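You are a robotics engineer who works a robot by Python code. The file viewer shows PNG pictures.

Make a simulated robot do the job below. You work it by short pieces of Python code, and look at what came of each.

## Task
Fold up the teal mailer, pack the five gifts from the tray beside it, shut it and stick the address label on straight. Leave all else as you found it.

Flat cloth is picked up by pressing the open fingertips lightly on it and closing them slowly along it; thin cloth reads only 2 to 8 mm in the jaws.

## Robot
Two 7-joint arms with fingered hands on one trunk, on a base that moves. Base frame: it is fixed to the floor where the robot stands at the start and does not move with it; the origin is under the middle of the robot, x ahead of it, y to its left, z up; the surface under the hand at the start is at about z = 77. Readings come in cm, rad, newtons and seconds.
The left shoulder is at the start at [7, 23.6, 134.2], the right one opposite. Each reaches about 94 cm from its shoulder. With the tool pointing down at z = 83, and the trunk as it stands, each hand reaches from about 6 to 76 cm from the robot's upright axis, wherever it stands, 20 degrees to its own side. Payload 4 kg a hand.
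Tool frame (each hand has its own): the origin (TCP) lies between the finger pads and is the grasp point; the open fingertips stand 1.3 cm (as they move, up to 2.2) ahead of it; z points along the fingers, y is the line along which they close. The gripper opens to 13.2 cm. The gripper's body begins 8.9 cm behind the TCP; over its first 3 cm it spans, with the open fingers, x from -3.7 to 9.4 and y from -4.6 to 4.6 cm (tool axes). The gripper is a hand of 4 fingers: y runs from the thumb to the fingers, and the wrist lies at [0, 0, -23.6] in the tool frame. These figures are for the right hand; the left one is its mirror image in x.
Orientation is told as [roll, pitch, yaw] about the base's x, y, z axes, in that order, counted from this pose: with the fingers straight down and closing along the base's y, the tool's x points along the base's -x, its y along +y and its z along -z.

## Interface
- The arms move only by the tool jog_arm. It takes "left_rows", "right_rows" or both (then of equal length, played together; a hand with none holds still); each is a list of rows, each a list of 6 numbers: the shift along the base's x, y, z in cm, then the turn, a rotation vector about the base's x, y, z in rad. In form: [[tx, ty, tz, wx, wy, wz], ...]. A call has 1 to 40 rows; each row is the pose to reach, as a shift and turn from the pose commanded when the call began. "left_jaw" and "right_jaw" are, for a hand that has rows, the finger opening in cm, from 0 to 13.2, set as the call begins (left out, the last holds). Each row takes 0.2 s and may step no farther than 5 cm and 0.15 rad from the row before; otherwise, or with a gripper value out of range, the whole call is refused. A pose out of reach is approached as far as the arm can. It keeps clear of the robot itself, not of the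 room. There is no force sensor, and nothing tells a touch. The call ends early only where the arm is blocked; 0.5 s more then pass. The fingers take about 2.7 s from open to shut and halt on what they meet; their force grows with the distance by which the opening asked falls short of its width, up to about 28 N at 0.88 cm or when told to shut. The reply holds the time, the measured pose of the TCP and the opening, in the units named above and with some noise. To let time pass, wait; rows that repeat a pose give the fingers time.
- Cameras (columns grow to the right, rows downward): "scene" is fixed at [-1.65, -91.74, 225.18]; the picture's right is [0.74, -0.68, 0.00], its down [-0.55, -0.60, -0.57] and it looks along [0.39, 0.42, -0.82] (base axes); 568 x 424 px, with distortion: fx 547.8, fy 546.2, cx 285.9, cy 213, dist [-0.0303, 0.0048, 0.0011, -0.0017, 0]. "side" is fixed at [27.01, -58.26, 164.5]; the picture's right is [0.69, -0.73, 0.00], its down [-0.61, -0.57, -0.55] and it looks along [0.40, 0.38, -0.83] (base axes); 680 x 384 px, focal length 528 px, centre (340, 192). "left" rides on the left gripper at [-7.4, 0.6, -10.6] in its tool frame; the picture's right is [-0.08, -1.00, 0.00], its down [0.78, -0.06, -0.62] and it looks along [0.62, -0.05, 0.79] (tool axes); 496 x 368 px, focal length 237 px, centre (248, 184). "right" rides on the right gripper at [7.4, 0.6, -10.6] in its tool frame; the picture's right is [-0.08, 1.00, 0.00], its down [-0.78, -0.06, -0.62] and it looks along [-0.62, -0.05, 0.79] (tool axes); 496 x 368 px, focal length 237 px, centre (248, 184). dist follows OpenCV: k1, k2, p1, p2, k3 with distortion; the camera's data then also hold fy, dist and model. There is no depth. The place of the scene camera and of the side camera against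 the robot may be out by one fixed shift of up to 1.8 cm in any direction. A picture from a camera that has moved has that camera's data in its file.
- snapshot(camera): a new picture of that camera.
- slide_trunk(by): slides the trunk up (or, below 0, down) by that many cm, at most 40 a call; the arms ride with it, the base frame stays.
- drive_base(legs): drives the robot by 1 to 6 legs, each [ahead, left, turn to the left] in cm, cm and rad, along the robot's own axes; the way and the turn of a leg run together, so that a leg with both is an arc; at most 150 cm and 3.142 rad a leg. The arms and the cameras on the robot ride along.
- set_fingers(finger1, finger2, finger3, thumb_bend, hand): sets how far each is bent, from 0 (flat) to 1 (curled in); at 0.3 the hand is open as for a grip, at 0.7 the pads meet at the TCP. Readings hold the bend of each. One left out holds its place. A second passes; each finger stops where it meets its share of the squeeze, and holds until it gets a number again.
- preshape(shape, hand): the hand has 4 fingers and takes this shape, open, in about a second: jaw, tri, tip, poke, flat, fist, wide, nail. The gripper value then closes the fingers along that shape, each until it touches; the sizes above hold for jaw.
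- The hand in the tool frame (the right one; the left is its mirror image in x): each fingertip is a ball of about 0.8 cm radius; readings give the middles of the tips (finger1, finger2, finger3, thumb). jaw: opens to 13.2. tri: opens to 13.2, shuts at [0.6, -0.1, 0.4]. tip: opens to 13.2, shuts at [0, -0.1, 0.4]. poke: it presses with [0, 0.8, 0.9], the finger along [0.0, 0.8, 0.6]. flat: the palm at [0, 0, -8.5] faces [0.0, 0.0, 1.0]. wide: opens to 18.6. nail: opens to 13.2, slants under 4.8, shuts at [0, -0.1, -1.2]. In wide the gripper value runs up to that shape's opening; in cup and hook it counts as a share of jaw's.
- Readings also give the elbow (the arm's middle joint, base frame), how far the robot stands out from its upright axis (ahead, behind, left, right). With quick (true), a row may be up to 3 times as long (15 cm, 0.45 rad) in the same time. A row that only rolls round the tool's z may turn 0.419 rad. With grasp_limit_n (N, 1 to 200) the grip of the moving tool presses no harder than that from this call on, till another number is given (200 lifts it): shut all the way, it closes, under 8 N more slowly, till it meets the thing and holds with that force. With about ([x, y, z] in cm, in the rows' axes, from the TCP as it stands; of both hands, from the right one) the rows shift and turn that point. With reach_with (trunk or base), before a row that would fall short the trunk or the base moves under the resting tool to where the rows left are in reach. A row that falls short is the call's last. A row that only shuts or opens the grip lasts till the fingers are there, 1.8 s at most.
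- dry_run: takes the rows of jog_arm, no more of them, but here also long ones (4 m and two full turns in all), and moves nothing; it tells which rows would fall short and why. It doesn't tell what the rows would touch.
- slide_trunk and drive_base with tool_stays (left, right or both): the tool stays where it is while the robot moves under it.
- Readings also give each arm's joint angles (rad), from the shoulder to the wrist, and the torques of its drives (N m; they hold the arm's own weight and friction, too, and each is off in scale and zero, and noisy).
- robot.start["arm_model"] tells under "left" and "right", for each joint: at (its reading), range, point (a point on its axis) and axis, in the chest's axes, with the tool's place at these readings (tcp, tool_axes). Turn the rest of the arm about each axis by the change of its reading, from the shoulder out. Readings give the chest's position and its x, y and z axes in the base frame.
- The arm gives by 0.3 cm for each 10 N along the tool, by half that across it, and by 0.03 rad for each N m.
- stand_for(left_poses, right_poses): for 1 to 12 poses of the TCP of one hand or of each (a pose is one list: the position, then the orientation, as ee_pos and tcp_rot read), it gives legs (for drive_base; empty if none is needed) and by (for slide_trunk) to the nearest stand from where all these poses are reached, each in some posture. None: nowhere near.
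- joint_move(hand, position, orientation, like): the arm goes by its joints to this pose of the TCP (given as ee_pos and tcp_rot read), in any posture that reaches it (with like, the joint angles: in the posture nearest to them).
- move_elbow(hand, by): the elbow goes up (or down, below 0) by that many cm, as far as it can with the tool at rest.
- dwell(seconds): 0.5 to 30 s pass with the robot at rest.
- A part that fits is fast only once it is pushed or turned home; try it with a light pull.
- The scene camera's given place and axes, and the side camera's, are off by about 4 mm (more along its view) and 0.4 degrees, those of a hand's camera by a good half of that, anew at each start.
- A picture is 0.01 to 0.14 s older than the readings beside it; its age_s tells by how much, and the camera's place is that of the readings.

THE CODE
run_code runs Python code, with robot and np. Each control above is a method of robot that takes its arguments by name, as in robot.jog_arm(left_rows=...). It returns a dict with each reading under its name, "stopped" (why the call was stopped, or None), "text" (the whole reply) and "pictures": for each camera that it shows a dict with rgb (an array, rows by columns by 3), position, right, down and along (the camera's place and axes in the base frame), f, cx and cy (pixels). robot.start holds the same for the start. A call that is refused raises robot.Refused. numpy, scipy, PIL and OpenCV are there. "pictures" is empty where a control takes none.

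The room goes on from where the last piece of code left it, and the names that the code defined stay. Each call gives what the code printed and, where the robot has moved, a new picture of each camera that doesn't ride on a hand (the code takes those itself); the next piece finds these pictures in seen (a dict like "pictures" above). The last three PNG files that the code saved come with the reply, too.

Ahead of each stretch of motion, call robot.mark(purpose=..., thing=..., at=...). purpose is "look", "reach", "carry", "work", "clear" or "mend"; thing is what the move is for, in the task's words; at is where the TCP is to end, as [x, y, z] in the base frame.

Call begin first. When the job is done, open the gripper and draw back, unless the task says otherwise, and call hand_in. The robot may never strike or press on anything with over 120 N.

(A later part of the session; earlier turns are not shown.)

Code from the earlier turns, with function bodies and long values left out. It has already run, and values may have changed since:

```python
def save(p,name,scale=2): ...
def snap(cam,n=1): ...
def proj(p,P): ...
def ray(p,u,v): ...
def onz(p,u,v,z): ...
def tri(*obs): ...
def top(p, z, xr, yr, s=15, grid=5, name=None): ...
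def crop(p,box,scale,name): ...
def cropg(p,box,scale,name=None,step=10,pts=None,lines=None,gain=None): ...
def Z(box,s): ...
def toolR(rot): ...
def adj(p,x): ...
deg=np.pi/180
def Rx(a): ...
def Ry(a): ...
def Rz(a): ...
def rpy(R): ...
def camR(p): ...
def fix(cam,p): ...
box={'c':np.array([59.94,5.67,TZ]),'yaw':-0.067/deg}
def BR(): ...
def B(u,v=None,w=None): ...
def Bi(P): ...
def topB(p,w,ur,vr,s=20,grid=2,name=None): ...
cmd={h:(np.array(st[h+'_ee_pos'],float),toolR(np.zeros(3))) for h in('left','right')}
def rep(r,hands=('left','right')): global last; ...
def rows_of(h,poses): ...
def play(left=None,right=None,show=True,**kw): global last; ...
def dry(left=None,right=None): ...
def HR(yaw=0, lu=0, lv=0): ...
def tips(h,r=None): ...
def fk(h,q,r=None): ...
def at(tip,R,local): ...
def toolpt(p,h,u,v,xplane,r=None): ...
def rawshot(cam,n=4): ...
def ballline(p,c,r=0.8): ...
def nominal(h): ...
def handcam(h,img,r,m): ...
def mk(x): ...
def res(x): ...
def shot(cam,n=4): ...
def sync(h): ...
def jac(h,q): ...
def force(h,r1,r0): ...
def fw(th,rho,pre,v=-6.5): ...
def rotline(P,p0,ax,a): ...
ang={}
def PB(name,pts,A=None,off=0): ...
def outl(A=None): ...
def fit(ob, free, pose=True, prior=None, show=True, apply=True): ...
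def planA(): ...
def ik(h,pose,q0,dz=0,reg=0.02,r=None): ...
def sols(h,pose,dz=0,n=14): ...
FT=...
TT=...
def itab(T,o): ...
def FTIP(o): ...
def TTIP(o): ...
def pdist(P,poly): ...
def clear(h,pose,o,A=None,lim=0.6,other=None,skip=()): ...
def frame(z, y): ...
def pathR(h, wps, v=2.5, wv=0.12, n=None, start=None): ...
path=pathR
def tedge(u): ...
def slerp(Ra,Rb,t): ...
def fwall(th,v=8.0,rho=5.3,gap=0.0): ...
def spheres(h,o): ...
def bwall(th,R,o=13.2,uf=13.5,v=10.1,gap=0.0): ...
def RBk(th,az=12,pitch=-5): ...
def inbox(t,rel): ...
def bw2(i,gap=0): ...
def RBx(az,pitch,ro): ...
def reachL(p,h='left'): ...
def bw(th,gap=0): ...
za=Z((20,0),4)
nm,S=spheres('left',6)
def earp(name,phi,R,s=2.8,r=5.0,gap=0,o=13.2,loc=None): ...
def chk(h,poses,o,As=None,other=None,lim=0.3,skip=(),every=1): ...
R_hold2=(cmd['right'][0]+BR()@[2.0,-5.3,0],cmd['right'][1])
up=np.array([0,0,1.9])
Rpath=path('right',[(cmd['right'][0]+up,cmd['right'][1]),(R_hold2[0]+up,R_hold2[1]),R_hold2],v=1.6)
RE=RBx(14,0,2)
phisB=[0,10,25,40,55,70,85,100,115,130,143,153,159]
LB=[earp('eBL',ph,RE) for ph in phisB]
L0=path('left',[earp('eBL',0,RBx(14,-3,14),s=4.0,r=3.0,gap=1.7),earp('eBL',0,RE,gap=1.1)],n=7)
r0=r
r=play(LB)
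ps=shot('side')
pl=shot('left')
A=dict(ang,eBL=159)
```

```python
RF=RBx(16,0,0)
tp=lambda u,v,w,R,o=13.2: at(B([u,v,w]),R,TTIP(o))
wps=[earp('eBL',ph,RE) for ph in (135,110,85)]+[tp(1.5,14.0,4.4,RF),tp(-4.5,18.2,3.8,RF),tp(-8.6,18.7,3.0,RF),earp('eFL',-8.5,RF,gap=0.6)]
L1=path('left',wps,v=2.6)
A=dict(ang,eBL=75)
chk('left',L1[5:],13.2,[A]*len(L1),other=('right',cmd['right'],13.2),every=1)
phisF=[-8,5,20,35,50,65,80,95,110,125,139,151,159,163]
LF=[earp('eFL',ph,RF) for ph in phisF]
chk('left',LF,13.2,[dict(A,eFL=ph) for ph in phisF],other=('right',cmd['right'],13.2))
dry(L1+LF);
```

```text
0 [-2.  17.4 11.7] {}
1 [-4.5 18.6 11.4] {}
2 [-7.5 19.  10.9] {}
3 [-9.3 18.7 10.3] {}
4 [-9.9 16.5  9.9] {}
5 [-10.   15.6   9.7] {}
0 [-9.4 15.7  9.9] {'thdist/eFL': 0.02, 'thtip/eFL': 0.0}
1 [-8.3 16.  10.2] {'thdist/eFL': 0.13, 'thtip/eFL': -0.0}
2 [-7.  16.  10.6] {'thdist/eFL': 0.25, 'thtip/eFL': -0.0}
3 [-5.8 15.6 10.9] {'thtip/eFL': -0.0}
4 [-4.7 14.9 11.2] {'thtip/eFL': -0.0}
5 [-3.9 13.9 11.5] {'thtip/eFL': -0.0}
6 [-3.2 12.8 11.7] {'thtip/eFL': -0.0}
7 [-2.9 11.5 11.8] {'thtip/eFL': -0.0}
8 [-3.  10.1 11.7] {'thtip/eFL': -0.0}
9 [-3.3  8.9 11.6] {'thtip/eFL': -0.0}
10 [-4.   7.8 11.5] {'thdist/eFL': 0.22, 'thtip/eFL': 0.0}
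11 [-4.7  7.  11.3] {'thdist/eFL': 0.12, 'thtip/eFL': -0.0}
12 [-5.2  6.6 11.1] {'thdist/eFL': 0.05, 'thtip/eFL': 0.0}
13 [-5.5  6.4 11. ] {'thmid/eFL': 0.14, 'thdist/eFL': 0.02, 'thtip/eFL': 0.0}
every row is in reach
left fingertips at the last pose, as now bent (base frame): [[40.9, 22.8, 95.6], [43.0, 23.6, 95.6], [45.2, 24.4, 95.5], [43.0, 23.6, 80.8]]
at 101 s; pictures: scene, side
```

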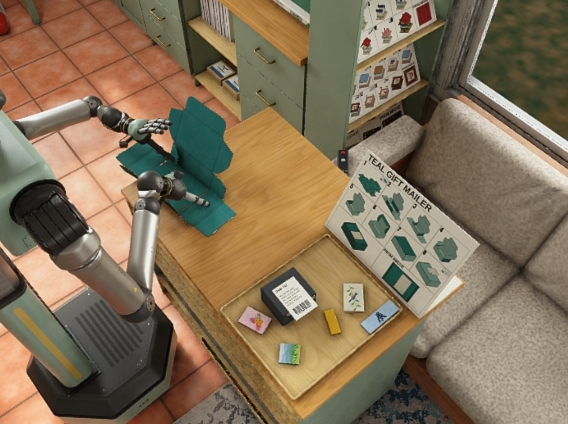

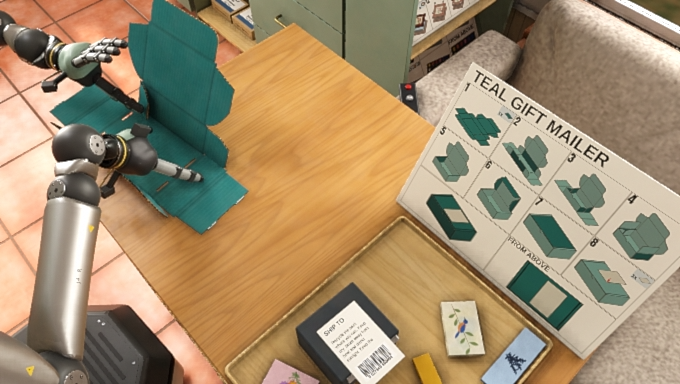

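```python
r=robot.dwell(seconds=3); last=r
LF=[earp('eFL',ph,RBx(np.interp(ph,[60,160],[16,9]),0,0)) for ph in phisF]
robot.mark(purpose='reach',thing='front left ear of the mailer',at=[float(x) for x in L1[-1][0]])
r=play(L1,show=False); r0=r
robot.mark(purpose='work',thing='front left ear of the mailer',at=[float(x) for x in LF[-1][0]])
r=play(LF)
print(Bi(tips('left')).round(2), Bi(tips('right')).round(2), force('left',r,r0))
ps=shot('side'); pc=shot('scene'); pl=shot('left')
A=dict(ang,eBL=78,eFL=156,F=68)
cropg(ps,(20,0,290,250),4,'a.png',lines=outl(A),gain=0.7)
cropg(pl,(0,0,496,368),2,'b.png',lines=outl(A),gain=0.7)
```

```text
left pos [42.76 23.99 88.09] err [-0.15 -0.07 -0.03] roterr [-0.009 -0.002 -0.   ] w 13.06 box [-5.62  6.39 10.99]
   q [-0.101, 0.644, -0.176, 1.794, -0.969, 0.541, 0.311] tau [7.91, 8.15, 5.39, 4.65, 0.33, 0.9, 0.21]
['clock: 109.5', "left joints allow a turn about the tool's z of: [3.665, -2.793]"]
[[-7.72  5.68 18.39]
 [-5.59  5.96 18.41]
 [-3.32  6.34 18.34]
 [-5.49  5.97  3.52]] [[ -1.1    0.08   0.87]
 [  0.9   -0.     2.29]
 [  2.79   0.09   3.59]
 [  1.68 -14.92   1.25]] [-3.561  7.752 -1.025]
at 109 s; pictures: scene, side, a.png, b.png
```

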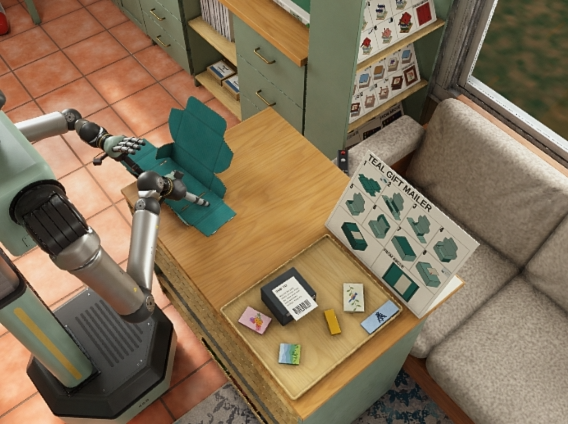

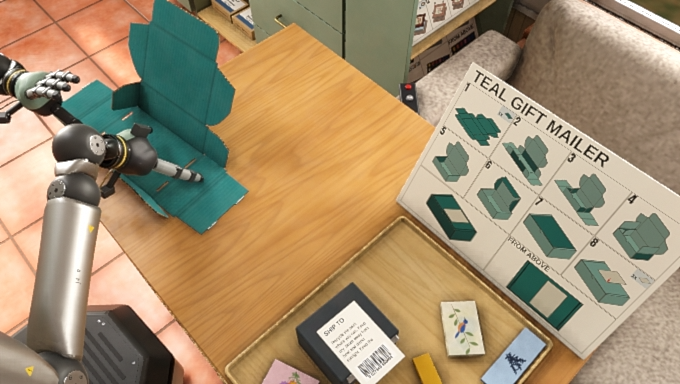

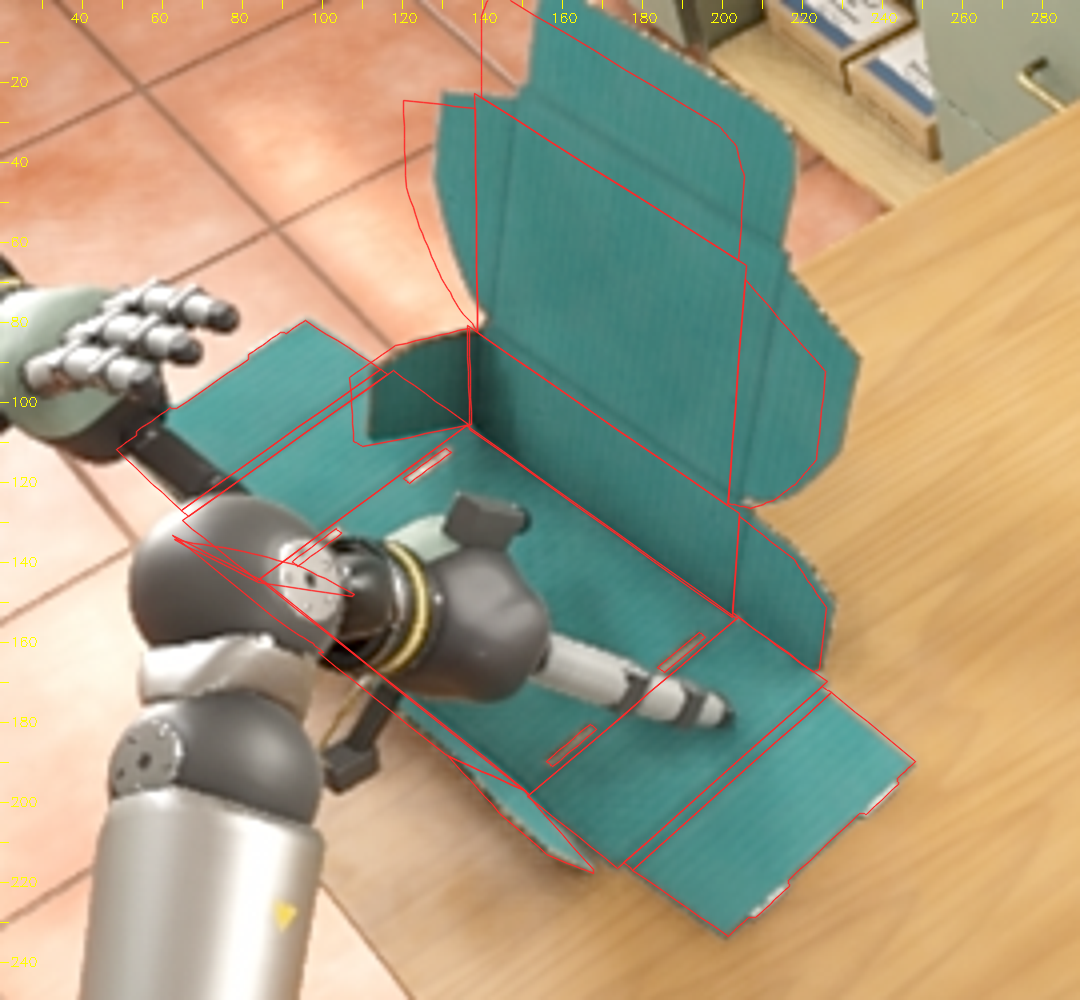

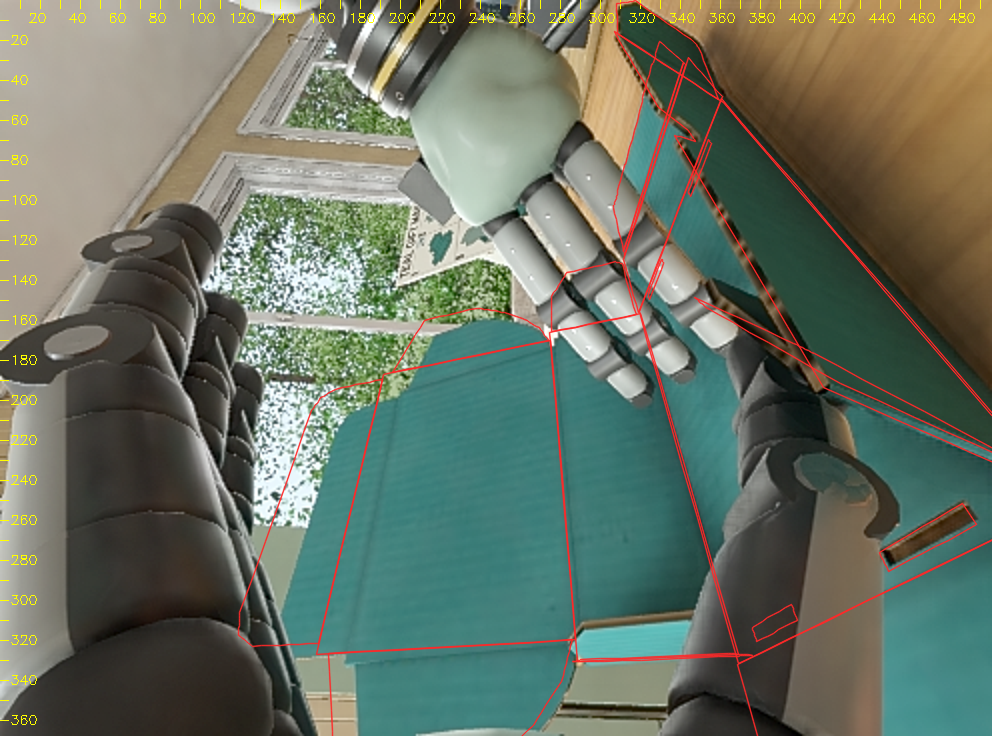

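```python
ang.update(eBL=78,Bk=61,F=68,eFL=152)
ob=[(ps,za(441,92),'dL',(24.1,15.2)),(ps,za(861,358),'dR',(24.1,-15.2)),(ps,za(782,254),'lid',(26.85,-9.65)),(ps,za(520,96),'dL',(26.1,9.65)),
(ps,za(369,437),'eBL',(7.5,16.8)),(ps,za(372,371),'eBL',(11.65,16.95)),(ps,za(836,607),'eBR',(11.65,-16.95))]
fit(ob,['Bk','lid','eBL'],pose=False)
cropg(ps,(90,60,190,130),10,'a.png',lines=outl(),gain=0.7)
cropg(pc,(110,120,210,190),10,'b.png',lines=outl(),gain=0.7)
```

```text
c [48.85 18.05 77.1 ] yaw 4.4 {'Bk': np.float64(61.1), 'lid': np.float64(0.2), 'eBL': np.float64(87.5)} res [-0.   0.8 -0.2  0.8  1.4  0.3 -0.8  1.4 -0.1  0.6 -0.  -0.4 -0.1 -1. ]
at 109 s; pictures: a.png, b.png
```

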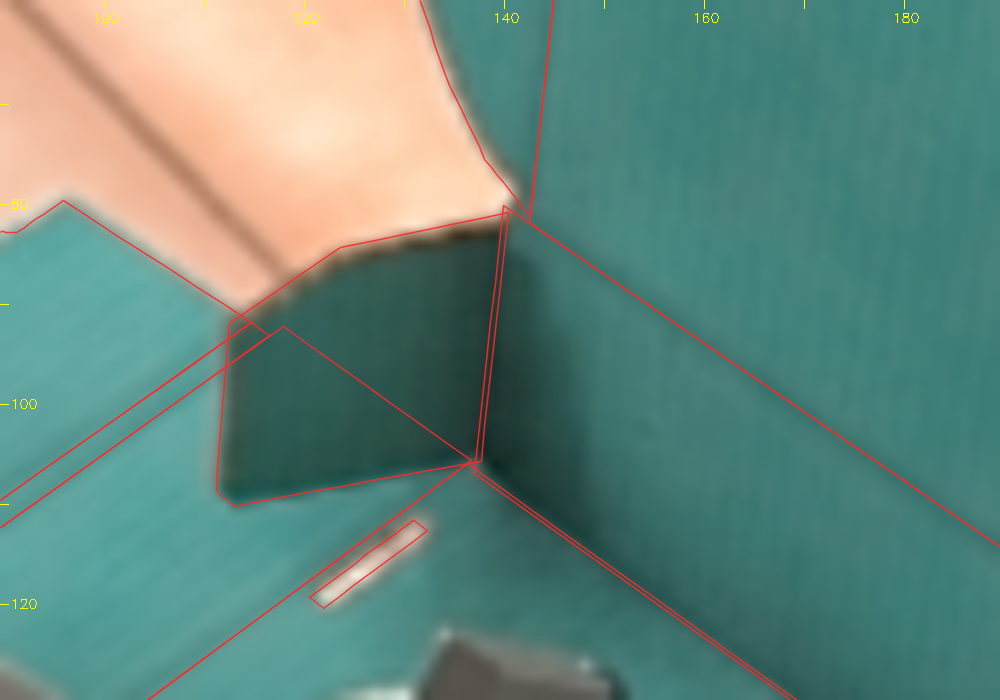

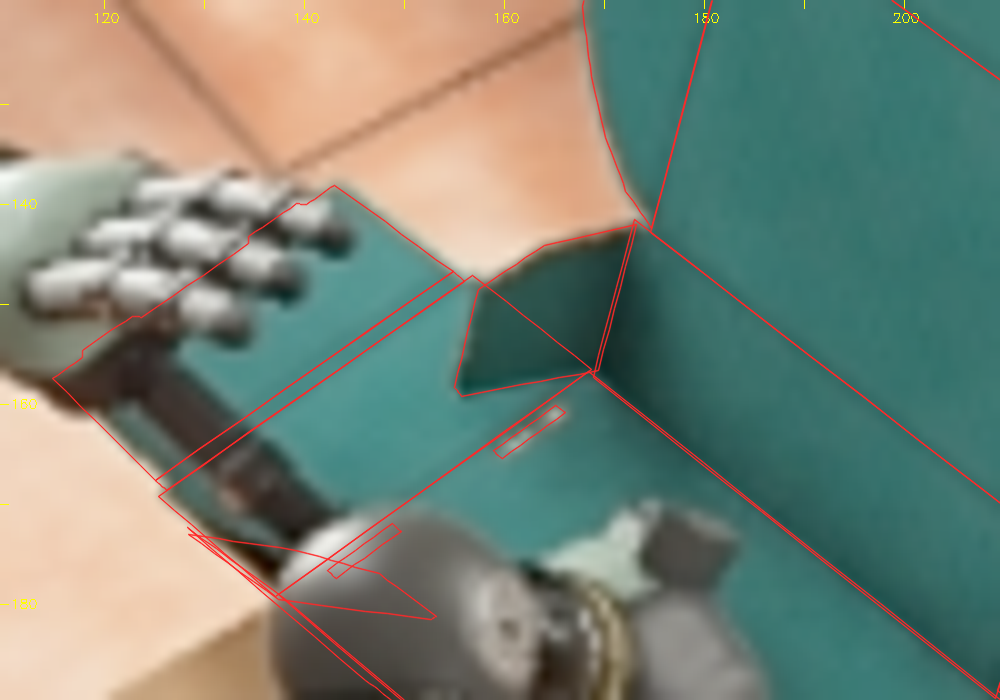

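```python
ang.update(eFL=85,F=70)
O=6.0
def bw2(th,gap=0,v=9.6,s=4.3):
    R=RBx(10,0,np.interp(th,[60,90],[38,22]))
    c=PB('Bk',[(6.92+s,v)],dict(ang,Bk=th),-(0.97+gap))[0]; return at(B(c),R,TTIP(O))
RF9=RBx(9,0,0)
A0=dict(ang,F=74)
def earp0(ph): 
    c=PB('eFL',[(-(6.92+2.8),15.5)],dict(A0,eFL=ph),-0.97)[0]; return at(B(c),RBx(np.interp(ph,[60,160],[16,9]),0,0),TTIP(13.2))
La=path('left',[earp0(140),earp0(112),earp0(88),tp(-1.5,14.5,4.4,RBx(13,0,3))],v=2.0)
Lb=path('left',[tp(5,17.5,3.0,RBx(12,0,20),O),tp(10.8,16.5,3.0,RBx(10,0,36),O),bw2(61,0.7,12.5),bw2(61,0.4)],v=2.6,start=La[-1])
print(len(La),len(Lb))
chk('left',Lb,[max(O,13.2-i*0.95) for i in range(len(Lb))],lim=0.5)
ths=[64,70,77,84,88,90]
Lc=[bw2(t) for t in ths]
chk('left',Lc,O,[dict(ang,Bk=t) for t in ths],lim=0.5,other=('right',cmd['right'],13.2))
print(clear('right',cmd['right'],13.2,dict(ang,Bk=90),1.0,skip=('floor','oR')))
dry(La+Lb+Lc);
```

```text
6 11
0 [-0.8 15.4 11.5] {}
1 [ 0.4 16.4 10.1] {}
2 [ 2.4 17.5  8.4] {}
3 [ 4.6 18.1  7.2] {'thdist/oL': 0.27, 'thtip/oL': 0.19, 'thdist/sL': 0.16, 'thtip/sL': 0.19, 'thmid/iL': -0.03, 'thdist/iL': 0.08, 'thtip/iL': 0.35}
4 [ 6.9 18.1  6.6] {'thdist/oL': 0.31, 'thtip/oL': 0.28, 'thdist/sL': 0.21, 'thtip/sL': 0.28, 'thprox/iL': 0.16, 'thmid/iL': -0.41, 'thdist/iL': 0.06, 'thtip/iL': 0.46}
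5 [10.3 17.8  6.4] {'thprox/iL': 0.22, 'thmid/iL': -0.35}
6 [12.8 17.4  6.2] {}
7 [12.9 15.9  6.2] {'f1dist/dL': 0.18, 'f1tip/dL': -0.07}
8 [12.7 12.8  6.2] {'f1mid/dL': -0.69, 'f1dist/dL': -0.55, 'f1tip/dL': -0.38}
9 [12.5 11.   6.3] {'thdist/Bk': 0.38, 'thtip/Bk': 0.48, 'f1tip/lid': 0.07, 'thdist/eBL': 0.38, 'f1mid/dL': -1.05, 'f1dist/dL': -0.77, 'f1tip/dL': -0.6}
10 [12.5 10.4  6.4] {'thdist/Bk': 0.18, 'thtip/Bk': 0.41, 'f1dist/lid': -0.07, 'f1tip/lid': -0.51, 'thdist/eBL': 0.18, 'f1prox/dL': 0.0, 'f1mid/dL': -1.0, 'f1dist/dL': -0.85, 'f1tip/dL': -0.68}
0 [11.9 10.4  6.8] {'thdist/Bk': -0.23, 'thtip/Bk': -0.0, 'f1dist/lid': -0.12, 'f1tip/lid': -0.6, 'thdist/eBL': -0.23, 'thtip/eBL': 0.35, 'f1prox/dL': 0.09, 'f1mid/dL': -0.84, 'f1dist/dL': -0.89, 'f1tip/dL': -0.88}
1 [11.3 10.4  7.2] {'thdist/Bk': -0.25, 'thtip/Bk': -0.0, 'f1dist/lid': -0.11, 'f1tip/lid': -0.46, 'thdist/eBL': -0.25, 'thtip/eBL': 0.35, 'f1prox/dL': -0.18, 'f1mid/dL': -1.12, 'f1dist/dL': -0.62, 'f1tip/dL': -0.52}
2 [10.6 10.3  7.6] {'thdist/Bk': -0.27, 'thtip/Bk': -0.0, 'f1dist/lid': 0.14, 'f1tip/lid': -0.04, 'thdist/eBL': -0.27, 'thtip/eBL': 0.35, 'f1prox/dL': -0.33, 'f1mid/dL': -0.65, 'f1dist/dL': -0.1, 'f1tip/dL': -0.05}
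3 [ 9.9 10.3  7.9] {'thdist/Bk': -0.29, 'thtip/Bk': -0.0, 'f1tip/lid': 0.42, 'thdist/eBL': -0.29, 'thtip/eBL': 0.35, 'f1prox/dL': -0.19, 'f1mid/dL': -0.1, 'f1dist/dL': 0.43, 'f1tip/dL': 0.42}
4 [ 9.5 10.3  8. ] {'thdist/Bk': -0.3, 'thtip/Bk': 0.0, 'thdist/eBL': -0.3, 'thtip/eBL': 0.35, 'f1prox/dL': -0.01, 'f1mid/dL': 0.22}
5 [ 9.3 10.3  8.1] {'thdist/Bk': -0.3, 'thtip/Bk': -0.0, 'thdist/eBL': -0.3, 'thtip/eBL': 0.35, 'f1prox/dL': 0.1, 'f1mid/dL': 0.38}
{'cam/F': 0.24, 'f1dist/table': -0.38, 'f1tip/table': -0.75, 'f2dist/table': 0.97, 'f2tip/table': 0.6, 'thdist/table': -0.4, 'thtip/table': -0.79}
every row is in reach
left fingertips at the last pose, as now bent (base frame): [[58.0, 28.7, 93.0], [60.1, 29.2, 92.1], [62.2, 29.7, 91.3], [54.7, 27.9, 78.3]]
at 109 s; pictures: scene, side
```

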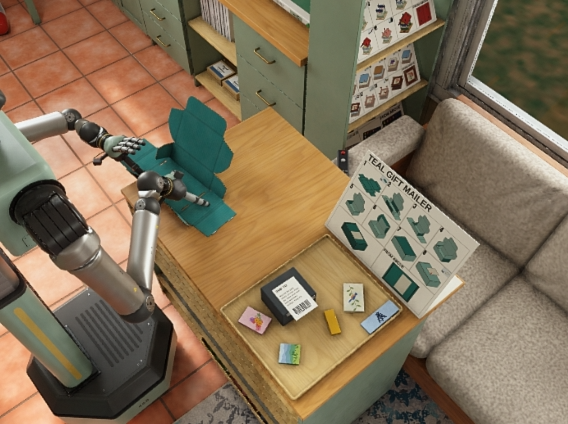

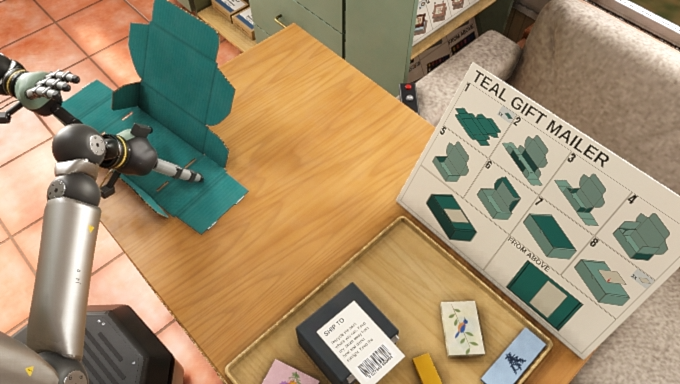

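```python
def bw2(th,gap=0,v=9.6,s=4.5):
    R=RBx(4,6,np.interp(th,[60,90],[58,38]))
    c=PB('Bk',[(6.92+s,v)],dict(ang,Bk=th),-(0.97+gap))[0]; return at(B(c),R,TTIP(O))
Lb=path('left',[tp(4.5,17.5,4.0,RBx(10,3,28),O),tp(10.8,16.8,3.6,RBx(5,6,56),O),bw2(61,0.8,12.5),bw2(61,0.5)],v=2.8,wv=0.135,start=La[-1])
print(len(La),len(Lb))
chk('left',Lb,[max(O,13.2-i*0.95) for i in range(len(Lb))],lim=0.5)
ths=[64,70,77,84,88,90]
Lc=[bw2(t) for t in ths]
chk('left',Lc,O,[dict(ang,Bk=t) for t in ths],lim=0.5,other=('right',cmd['right'],13.2))
dry(La+Lb+Lc);
# wing path
def RT(tau,lam,ro=0):
    t,l=tau*deg,lam*deg
    R=frame((np.sin(l),-np.cos(l)*np.cos(t),-np.cos(l)*np.sin(t)),(0,-np.sin(t),np.cos(t)))
    return R@Rz(ro)
def wA(th,psi,side='L'): return dict(ang,**{'o'+side:th,'s'+side:psi/2,'i'+side:psi/2})
def wingp(th,psi,R,o,rf=4.4,u=0.0,gap=0,h='left'):
    side='L' if h=='left' else 'R'; sv=1 if h=='left' else -1
    A=wA(th,psi,side); P=PB('i'+side,[(u,sv*(18+rf))],A,0)[0]; n=P-PB('i'+side,[(u,sv*(18+rf))],A,1)[0]  # n: outer normal
    Rb=BR().T@R; T=[np.array([x,FTIP(o)[1],FTIP(o)[2]]) for x in(-2.3,0,2.3)]
    d=[(Rb@(t-T[1]))@n for t in T]; c=P+n*(0.9+gap-min(d))
    return at(B(c),R,T[1])
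W=[(0,0,0,30),(8,6,0,30),(20,15,2,28),(33,27,6,26),(45,42,12,24),(54,60,20,22),(60,78,28,20),(62,92,35,18)]
Lw=[wingp(th,ps_,RT(ta,la),O) for th,ps_,ta,la in W]
chk('left',Lw,O,[wA(w[0],w[1]) for w in W],lim=0.8,other=('right',cmd['right'],13.2))
for p in Lw: print(np.round(Bi(p[0]+p[1]@FTIP(O)),1),np.round(Bi(p[0]+p[1]@TTIP(O)),1))
q=np.array(last['left_joint angles'])
for p in [wingp(0,0,RT(0,30),O,gap=2)]+Lw+[wingp(90,90,RT(63,15),5),wingp(90,135,RT(92,15),4),wingp(90,178,RT(103,15),1,rf=3.8)]:
    q,e,el=ik('left',p,q); print(np.round(q,2),round(e,2),np.round(el))
```

```text
6 14
0 [-0.8 15.3 11.6] {}
1 [ 0.5 16.1 10.7] {}
2 [ 2.4 17.1  9.4] {}
3 [ 4.2 17.8  8.4] {}
4 [ 6.  18.1  7.6] {}
5 [ 7.9 17.9  7.1] {}
6 [10.1 17.7  6.7] {}
7 [12.2 17.5  6.4] {}
8 [13.6 17.4  6.1] {}
9 [14.1 17.   5.8] {}
10 [14.1 14.6  5.5] {}
11 [13.9 12.1  5.4] {}
12 [13.8 10.5  5.5] {'thdist/Bk': 0.43, 'thdist/eBL': 0.43}
13 [13.7 10.   5.5] {'thdist/Bk': 0.22, 'thdist/eBL': 0.22}
0 [13. 10.  6.] {'thdist/Bk': -0.27, 'thtip/Bk': 0.0, 'thdist/eBL': -0.27, 'thtip/eBL': 0.35}
1 [12.4 10.   6.5] {'thdist/Bk': -0.27, 'thtip/Bk': 0.0, 'thdist/eBL': -0.27, 'thtip/eBL': 0.35}
2 [11.7  9.9  7. ] {'thdist/Bk': -0.27, 'thtip/Bk': -0.0, 'thdist/eBL': -0.27, 'thtip/eBL': 0.35}
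3 [11.   9.9  7.5] {'thdist/Bk': -0.27, 'thtip/Bk': -0.0, 'thdist/eBL': -0.27, 'thtip/eBL': 0.35}
4 [10.5  9.9  7.7] {'thdist/Bk': -0.27, 'thtip/Bk': -0.0, 'thdist/eBL': -0.27, 'thtip/eBL': 0.35}
5 [10.3  9.9  7.8] {'thdist/Bk': -0.27, 'thtip/Bk': -0.0, 'thdist/eBL': -0.27, 'thtip/eBL': 0.35}
every row is in reach
left fingertips at the last pose, as now bent (base frame): [[61.3, 27.8, 92.1], [63.1, 28.2, 90.7], [64.8, 28.7, 89.2], [53.8, 28.2, 79.0]]
0 [-0.3 22.9 -4.6] {'f1mid/iL': -0.6, 'f1dist/iL': -0.96, 'f1tip/iL': 0.0, 'f2mid/iL': -0.36, 'f2dist/iL': -0.96, 'f2tip/iL': 0.0, 'f3mid/iL': 0.7, 'f3dist/iL': -0.62, 'f3tip/iL': 0.0}
1 [-0.3 22.9 -2.7] {'f1mid/iL': -0.83, 'f1dist/iL': -0.85, 'f1tip/iL': -0.0, 'f2mid/iL': -0.12, 'f2dist/iL': -0.57, 'f2tip/iL': 0.28, 'f3dist/iL': 0.15, 'f3tip/iL': 0.56}
2 [-0.2 22.6  0.2] {'f1mid/iL': 0.09, 'f1dist/iL': -0.17, 'f1tip/iL': -0.0, 'f2dist/iL': 0.43, 'f2tip/iL': 0.59}
3 [-0.2 21.3  3.4] {'f1dist/iL': 0.15, 'f1tip/iL': -0.0}
4 [-0.2 19.   6. ] {'f1dist/iL': 0.32, 'f1tip/iL': 0.0}
5 [-0.2 16.3  7.4] {'f1dist/iL': 0.44, 'f1tip/iL': -0.0}
6 [-0.2 14.   7.5] {'f1dist/iL': 0.51, 'f1tip/iL': 0.0, 'f2tip/iL': 0.74}
7 [-0.2 13.   7. ] {'f1dist/iL': 0.52, 'f1tip/iL': -0.0, 'f2tip/iL': 0.62}
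[-0.  22.4 -0.8] [-0.1 22.5 -8.5]
[-0.  22.5  1.1] [-0.1 22.6 -6.7]
[ 0. 22.  4.] [-0.1 22.4 -3.8]
[ 0.  20.4  7.1] [-0.  21.3 -0.6]
[ 0.  17.7  9.6] [-0.  19.4  2.1]
[-0.  14.5 10.8] [-0.  17.3  3.5]
[-0.  11.8 10.6] [-0.  15.5  3.8]
[ 0.  10.4  9.8] [-0.  14.9  3.5]
[ 0.02  0.69 -0.42  1.02 -0.73  1.01  0.04] 0.0 [10. 60. 96.]
[-0.04  0.71 -0.34  1.13 -0.74  0.95  0.08] 0.0 [ 8. 60. 96.]
[-0.09  0.72 -0.27  1.23 -0.74  0.9   0.11] 0.0 [ 7. 61. 96.]
[-0.14  0.76 -0.2   1.36 -0.75  0.82  0.17] 0.0 [ 6. 62. 97.]
[-0.2   0.8  -0.12  1.54 -0.75  0.69  0.25] 0.0 [ 5. 63. 99.]
[-0.22  0.83 -0.09  1.71 -0.75  0.52  0.32] 0.0 [  5.  64. 100.]
[-0.18  0.87 -0.11  1.86 -0.78  0.31  0.39] 0.0 [  6.  65. 100.]
[-0.09  0.88 -0.17  1.94 -0.83  0.13  0.43] 0.0 [  8.  65. 101.]
[ 0.01  0.89 -0.24  1.97 -0.91 -0.01  0.48] 0.0 [ 10.  65. 101.]
[ 0.53  0.74 -0.6   2.07 -1.41 -0.53  0.91] 0.0 [ 22.  61. 101.]
[ 1.38  0.51 -1.68  1.95 -1.47 -0.49  1.51] 0.0 [ 38.  53. 117.]
[ 1.52  0.32 -1.93  1.85 -1.47 -0.4   1.63] 0.0 [ 40.  47. 120.]
at 109 s; pictures: scene, side
```

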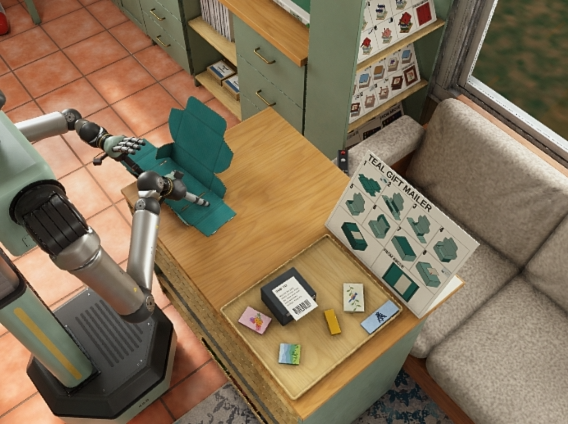

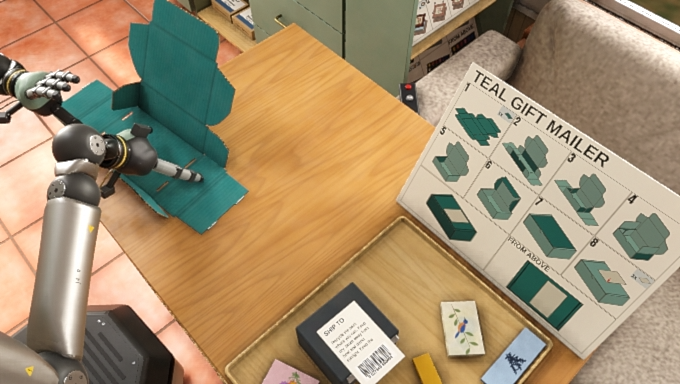

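```python
Lc=[bw2(t) for t in (63,69,76,82,85.5,86.5)]
robot.mark(purpose='clear',thing='front left ear of the mailer',at=[float(x) for x in La[-1][0]])
r=play(La,show=False)
robot.mark(purpose='work',thing='back wall of the mailer',at=[float(x) for x in Lc[-1][0]])
r=play(Lb+Lc,left_jaw=O)
print(Bi(tips('left')).round(2))
ps=shot('side'); pc=shot('scene'); pl=shot('left'); pr=shot('right')
A=dict(ang,Bk=90)
cropg(ps,(20,0,290,250),4,'a.png',lines=outl(A),gain=0.7)
cropg(pc,(90,80,260,250),5,'b.png',lines=outl(A),gain=0.7)
cropg(pr,(0,0,496,368),2,'c.png',lines=outl(A),gain=0.7)
```

```text
left pos [58.82 28.7  84.73] err [ 0.05 -0.02  0.02] roterr [-0.008  0.003  0.003] w 5.91 box [10.76  9.85  7.63]
   q [0.674, 0.637, -0.756, 0.983, -1.127, 0.826, 0.822] tau [18.63, 6.97, 6.51, 2.82, -0.56, 1.01, 0.2]
['clock: 115.7', "left joints allow a turn about the tool's z of: [5.585, -2.443]"]
[[11.55  8.95 11.96]
 [13.16  9.18 10.42]
 [14.88  9.51  8.87]
 [ 8.24  9.63  4.63]]
at 116 s; pictures: scene, side, a.png, b.png, c.png
```

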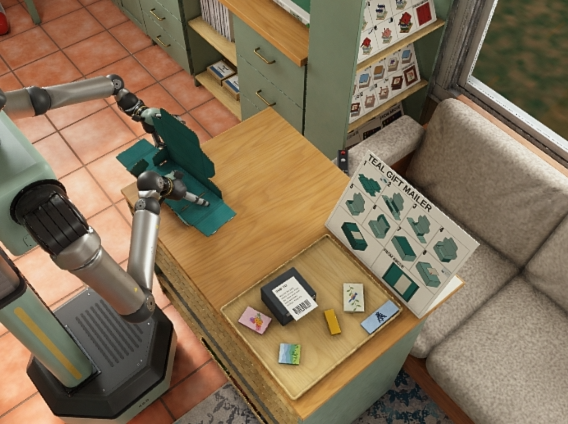

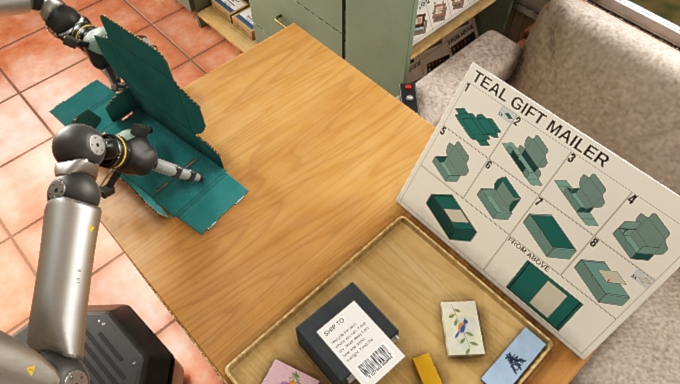

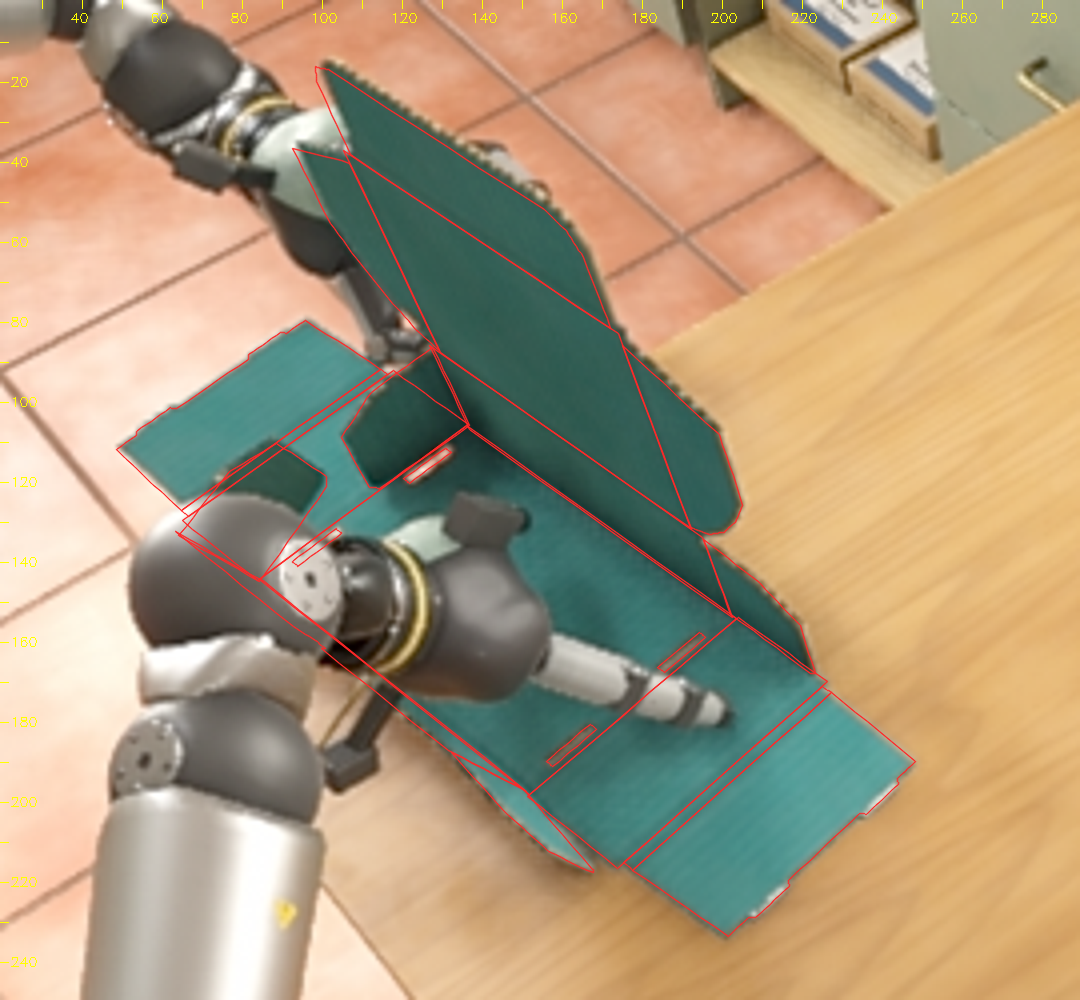

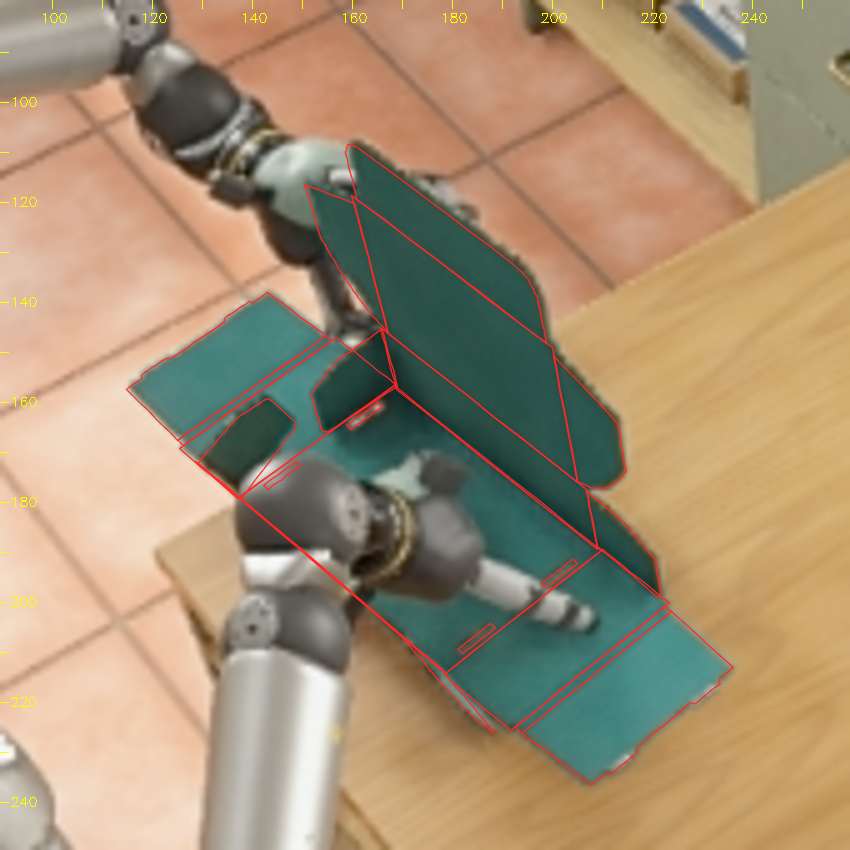

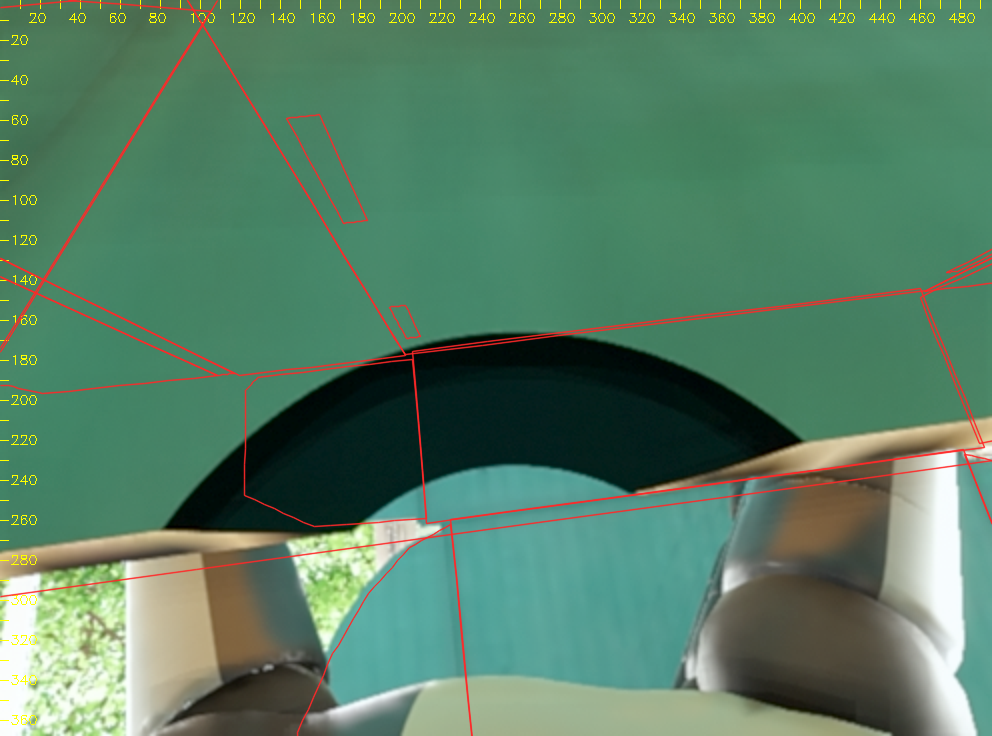

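```python
fp=lambda u,v,w,R,o=O: at(B([u,v,w]),R,FTIP(o))
p1=bw2(68,0.3)
print(Bi(p1[0]+p1[1]@FTIP(O)))
Ld=path('left',[bw2(76),bw2(66,0.3,12.0),fp(15.0,19,8.5,RBx(8,4,44)),fp(9,26.5,5.5,RBx(20,0,22)),fp(2.0,28,-1.0,RT(0,29)),fp(0,25.5,-3.0,RT(0,30)),wingp(0,0,RT(0,30),O,rf=4.0,gap=1.6)],v=2.9,wv=0.135)
chk('left',Ld,O,[dict(ang,Bk=min(89,70))]*len(Ld),lim=0.5)
d=dry(Ld)
if 'every row' in d['text']:
    r=robot.dwell(seconds=10); last=r
    robot.mark(purpose='reach',thing='left side wall of the mailer',at=[float(x) for x in Ld[-1][0]])
    r=play(Ld)
    print(Bi(tips('left')).round(2))
    ps=shot('side'); pc=shot('scene'); pl=shot('left')
    ang['Bk']=70
    cropg(ps,(20,0,290,250),4,'a.png',lines=outl(),gain=0.7)
    cropg(pl,(0,0,496,368),2,'c.png',lines=outl(),gain=0.7)
```

```text
[15.962  9.426  8.501]
0 [11.   9.9  7.5] {'thdist/Bk': -0.74, 'thtip/Bk': -0.81, 'f1dist/lid': -0.16, 'f1tip/lid': -0.21, 'thdist/eBL': -1.0, 'thtip/eBL': -0.04, 'f1prox/dL': -0.64, 'f1mid/dL': -0.27, 'f1dist/dL': -0.12, 'f1tip/dL': 0.09}
1 [11.7  9.9  7. ] {'thdist/Bk': -0.8, 'thtip/Bk': -0.55, 'thdist/eBL': -0.8, 'thtip/eBL': 0.03}
2 [13.  11.8  6.2] {}
3 [13.1 14.4  6. ] {}
4 [12.8 17.1  5.9] {}
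5 [12.3 19.6  5.8] {}
6 [11.4 21.9  5.2] {'thmid/iL': 0.36}
7 [10.  24.1  4.1] {'thdist/iL': 0.29}
8 [ 8.5 25.9  2.8] {}
9 [ 6.9 26.9  1.3] {}
10 [ 5.2 27.6 -0.6] {}
11 [ 3.4 28.2 -2.8] {}
12 [ 1.9 28.5 -4.7] {}
13 [ 0.2 27.2 -6.4] {}
14 [-0.3 24.9 -6.8] {}
15 [-0.3 23.1 -6.4] {}
16 [-0.3 22.5 -6.2] {'f1mid/iL': 0.09, 'f1dist/iL': 0.48, 'f2mid/iL': 0.39}
every row is in reach
left fingertips at the last pose, as now bent (base frame): [[45.3, 38.7, 74.8], [47.2, 40.0, 74.7], [49.1, 41.3, 74.7], [47.0, 40.1, 67.1]]
left pos [46.89 40.47 71.18] err [0.03 0.05 0.25] roterr [-0.007 -0.003  0.003] w 5.97 box [-0.23 22.5  -5.92]
   q [-0.019, 0.688, -0.377, 1.082, -0.733, 0.977, 0.044] tau [7.47, 12.4, 6.01, 3.38, -0.34, 1.01, 0.2]
['clock: 129.6', "left joints allow a turn about the tool's z of: [4.538, -3.491]"]
[[-1.98 20.91 -2.09]
 [-0.02 22.   -2.22]
 [ 1.97 23.22 -2.28]
 [-0.05 22.2  -9.93]]
at 130 s; pictures: scene, side, a.png, c.png
```

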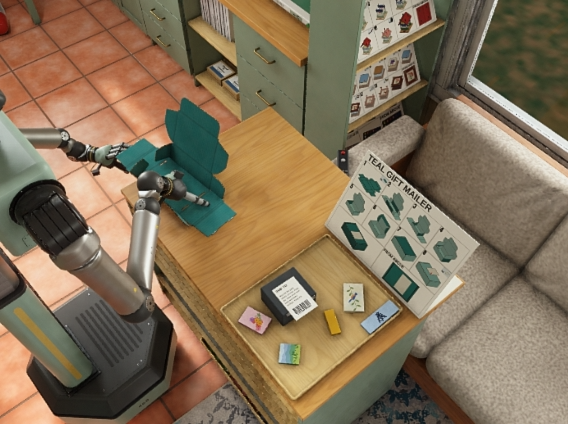

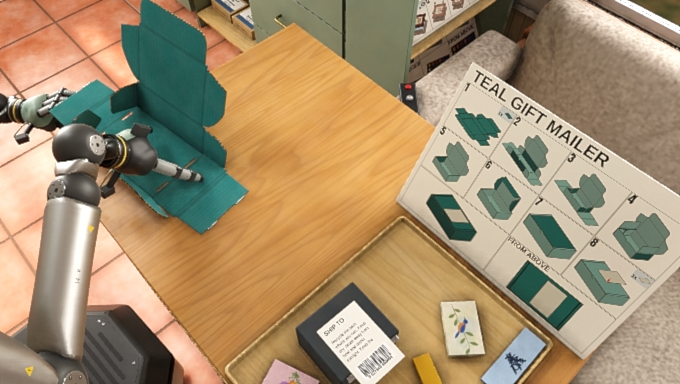

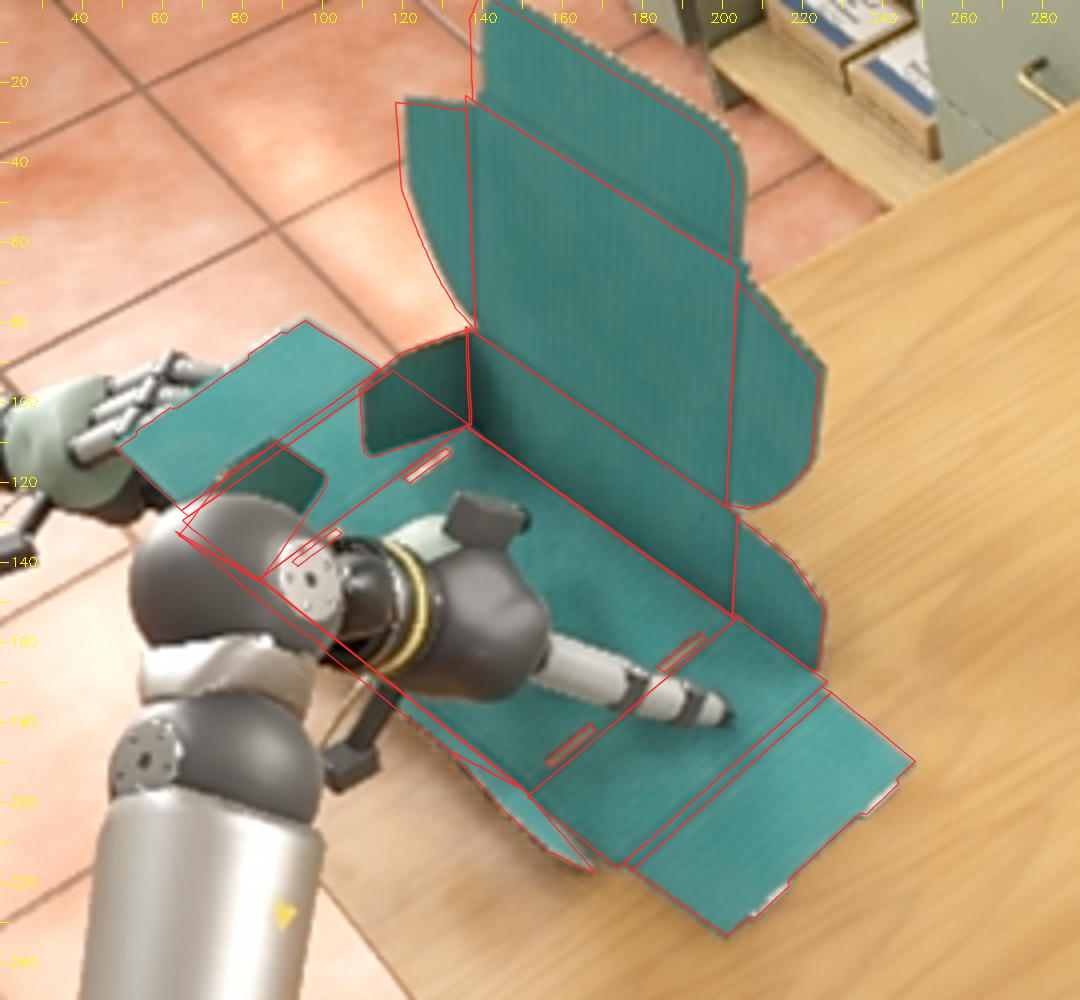

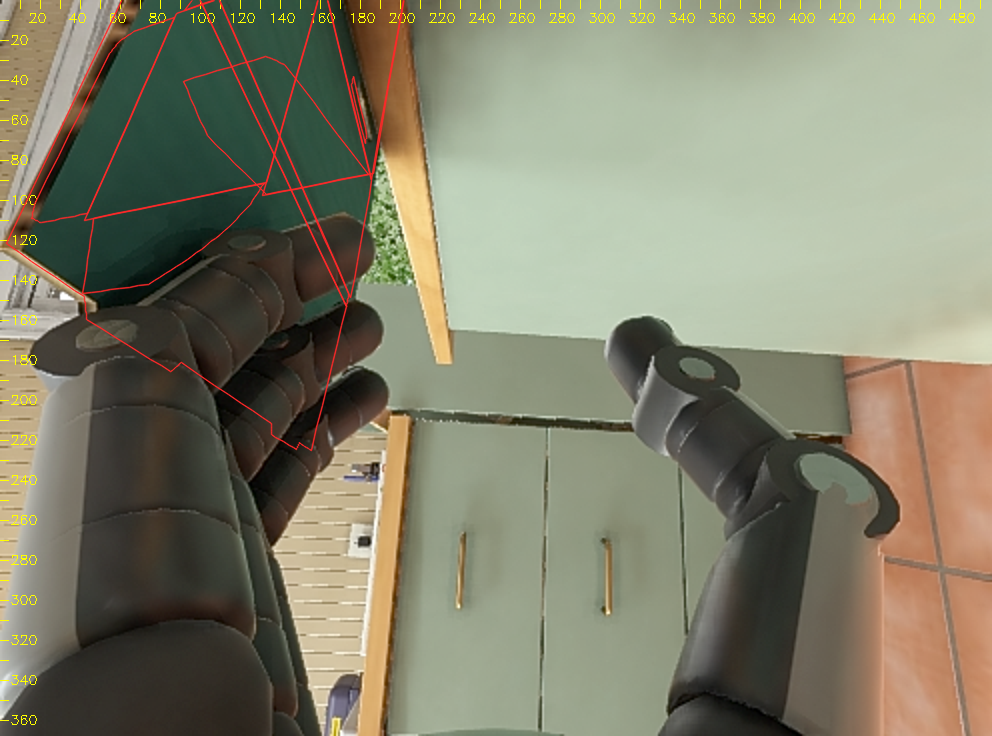

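```python
ang.update(Bk=69,F=70,eFL=84,eBL=87)
W=[(8,6,0,30,4.1),(20,15,2,29,4.3),(33,27,6,28,4.4),(45,42,12,26,4.4),(54,60,20,24,4.4),(60,78,28,23,4.4),(63,92,35,22,4.4)]
Lw=path('left',[wingp(th,ps_,RT(ta,la),O,rf) for th,ps_,ta,la,rf in W],v=1.7,wv=0.08)
print(len(Lw)); d=dry(Lw)
r0=last
if 'every row' in d['text']:
    robot.mark(purpose='work',thing='left side wall of the mailer',at=[float(x) for x in Lw[-1][0]])
    r=play(Lw)
    print(Bi(tips('left')).round(2),Bi(tips('right')).round(2))
    ps=shot('side'); pc=shot('scene'); pl=shot('left')
    A=wA(63,92)
    cropg(ps,(40,40,220,190),6,'a.png',lines=outl(A),gain=0.7)
    cropg(pc,(100,110,220,210),8,'b.png',lines=outl(A),gain=0.7)
    cropg(pl,(0,0,496,368),2,'c.png',lines=outl(A),gain=0.7)
```

```text
15
every row is in reach
left fingertips at the last pose, as now bent (base frame): [[46.0, 27.4, 86.6], [48.1, 28.3, 87.0], [50.1, 29.2, 87.5], [47.6, 32.8, 80.8]]
left pos [47.6  30.84 84.33] err [-0.07 -0.    0.13] roterr [-0.015  0.004  0.002] w 6.04 box [-0.27 12.85  7.23]
   q [-0.098, 0.845, -0.157, 2.033, -0.864, -0.065, 0.449] tau [7.71, 10.43, 5.82, 3.93, 0.49, 0.38, 0.09]
['clock: 133.0', "left joints allow a turn about the tool's z of: [3.491, -2.618]"]
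[[-2.2   9.52  9.76]
 [-0.09 10.29 10.07]
 [ 2.04 11.12 10.44]
 [-0.15 14.85  3.74]] [[ -1.09   0.07   0.88]
 [  0.91  -0.02   2.3 ]
 [  2.8    0.08   3.6 ]
 [  1.66 -14.95   1.2 ]]
at 133 s; pictures: scene, side, a.png, b.png, c.png
```

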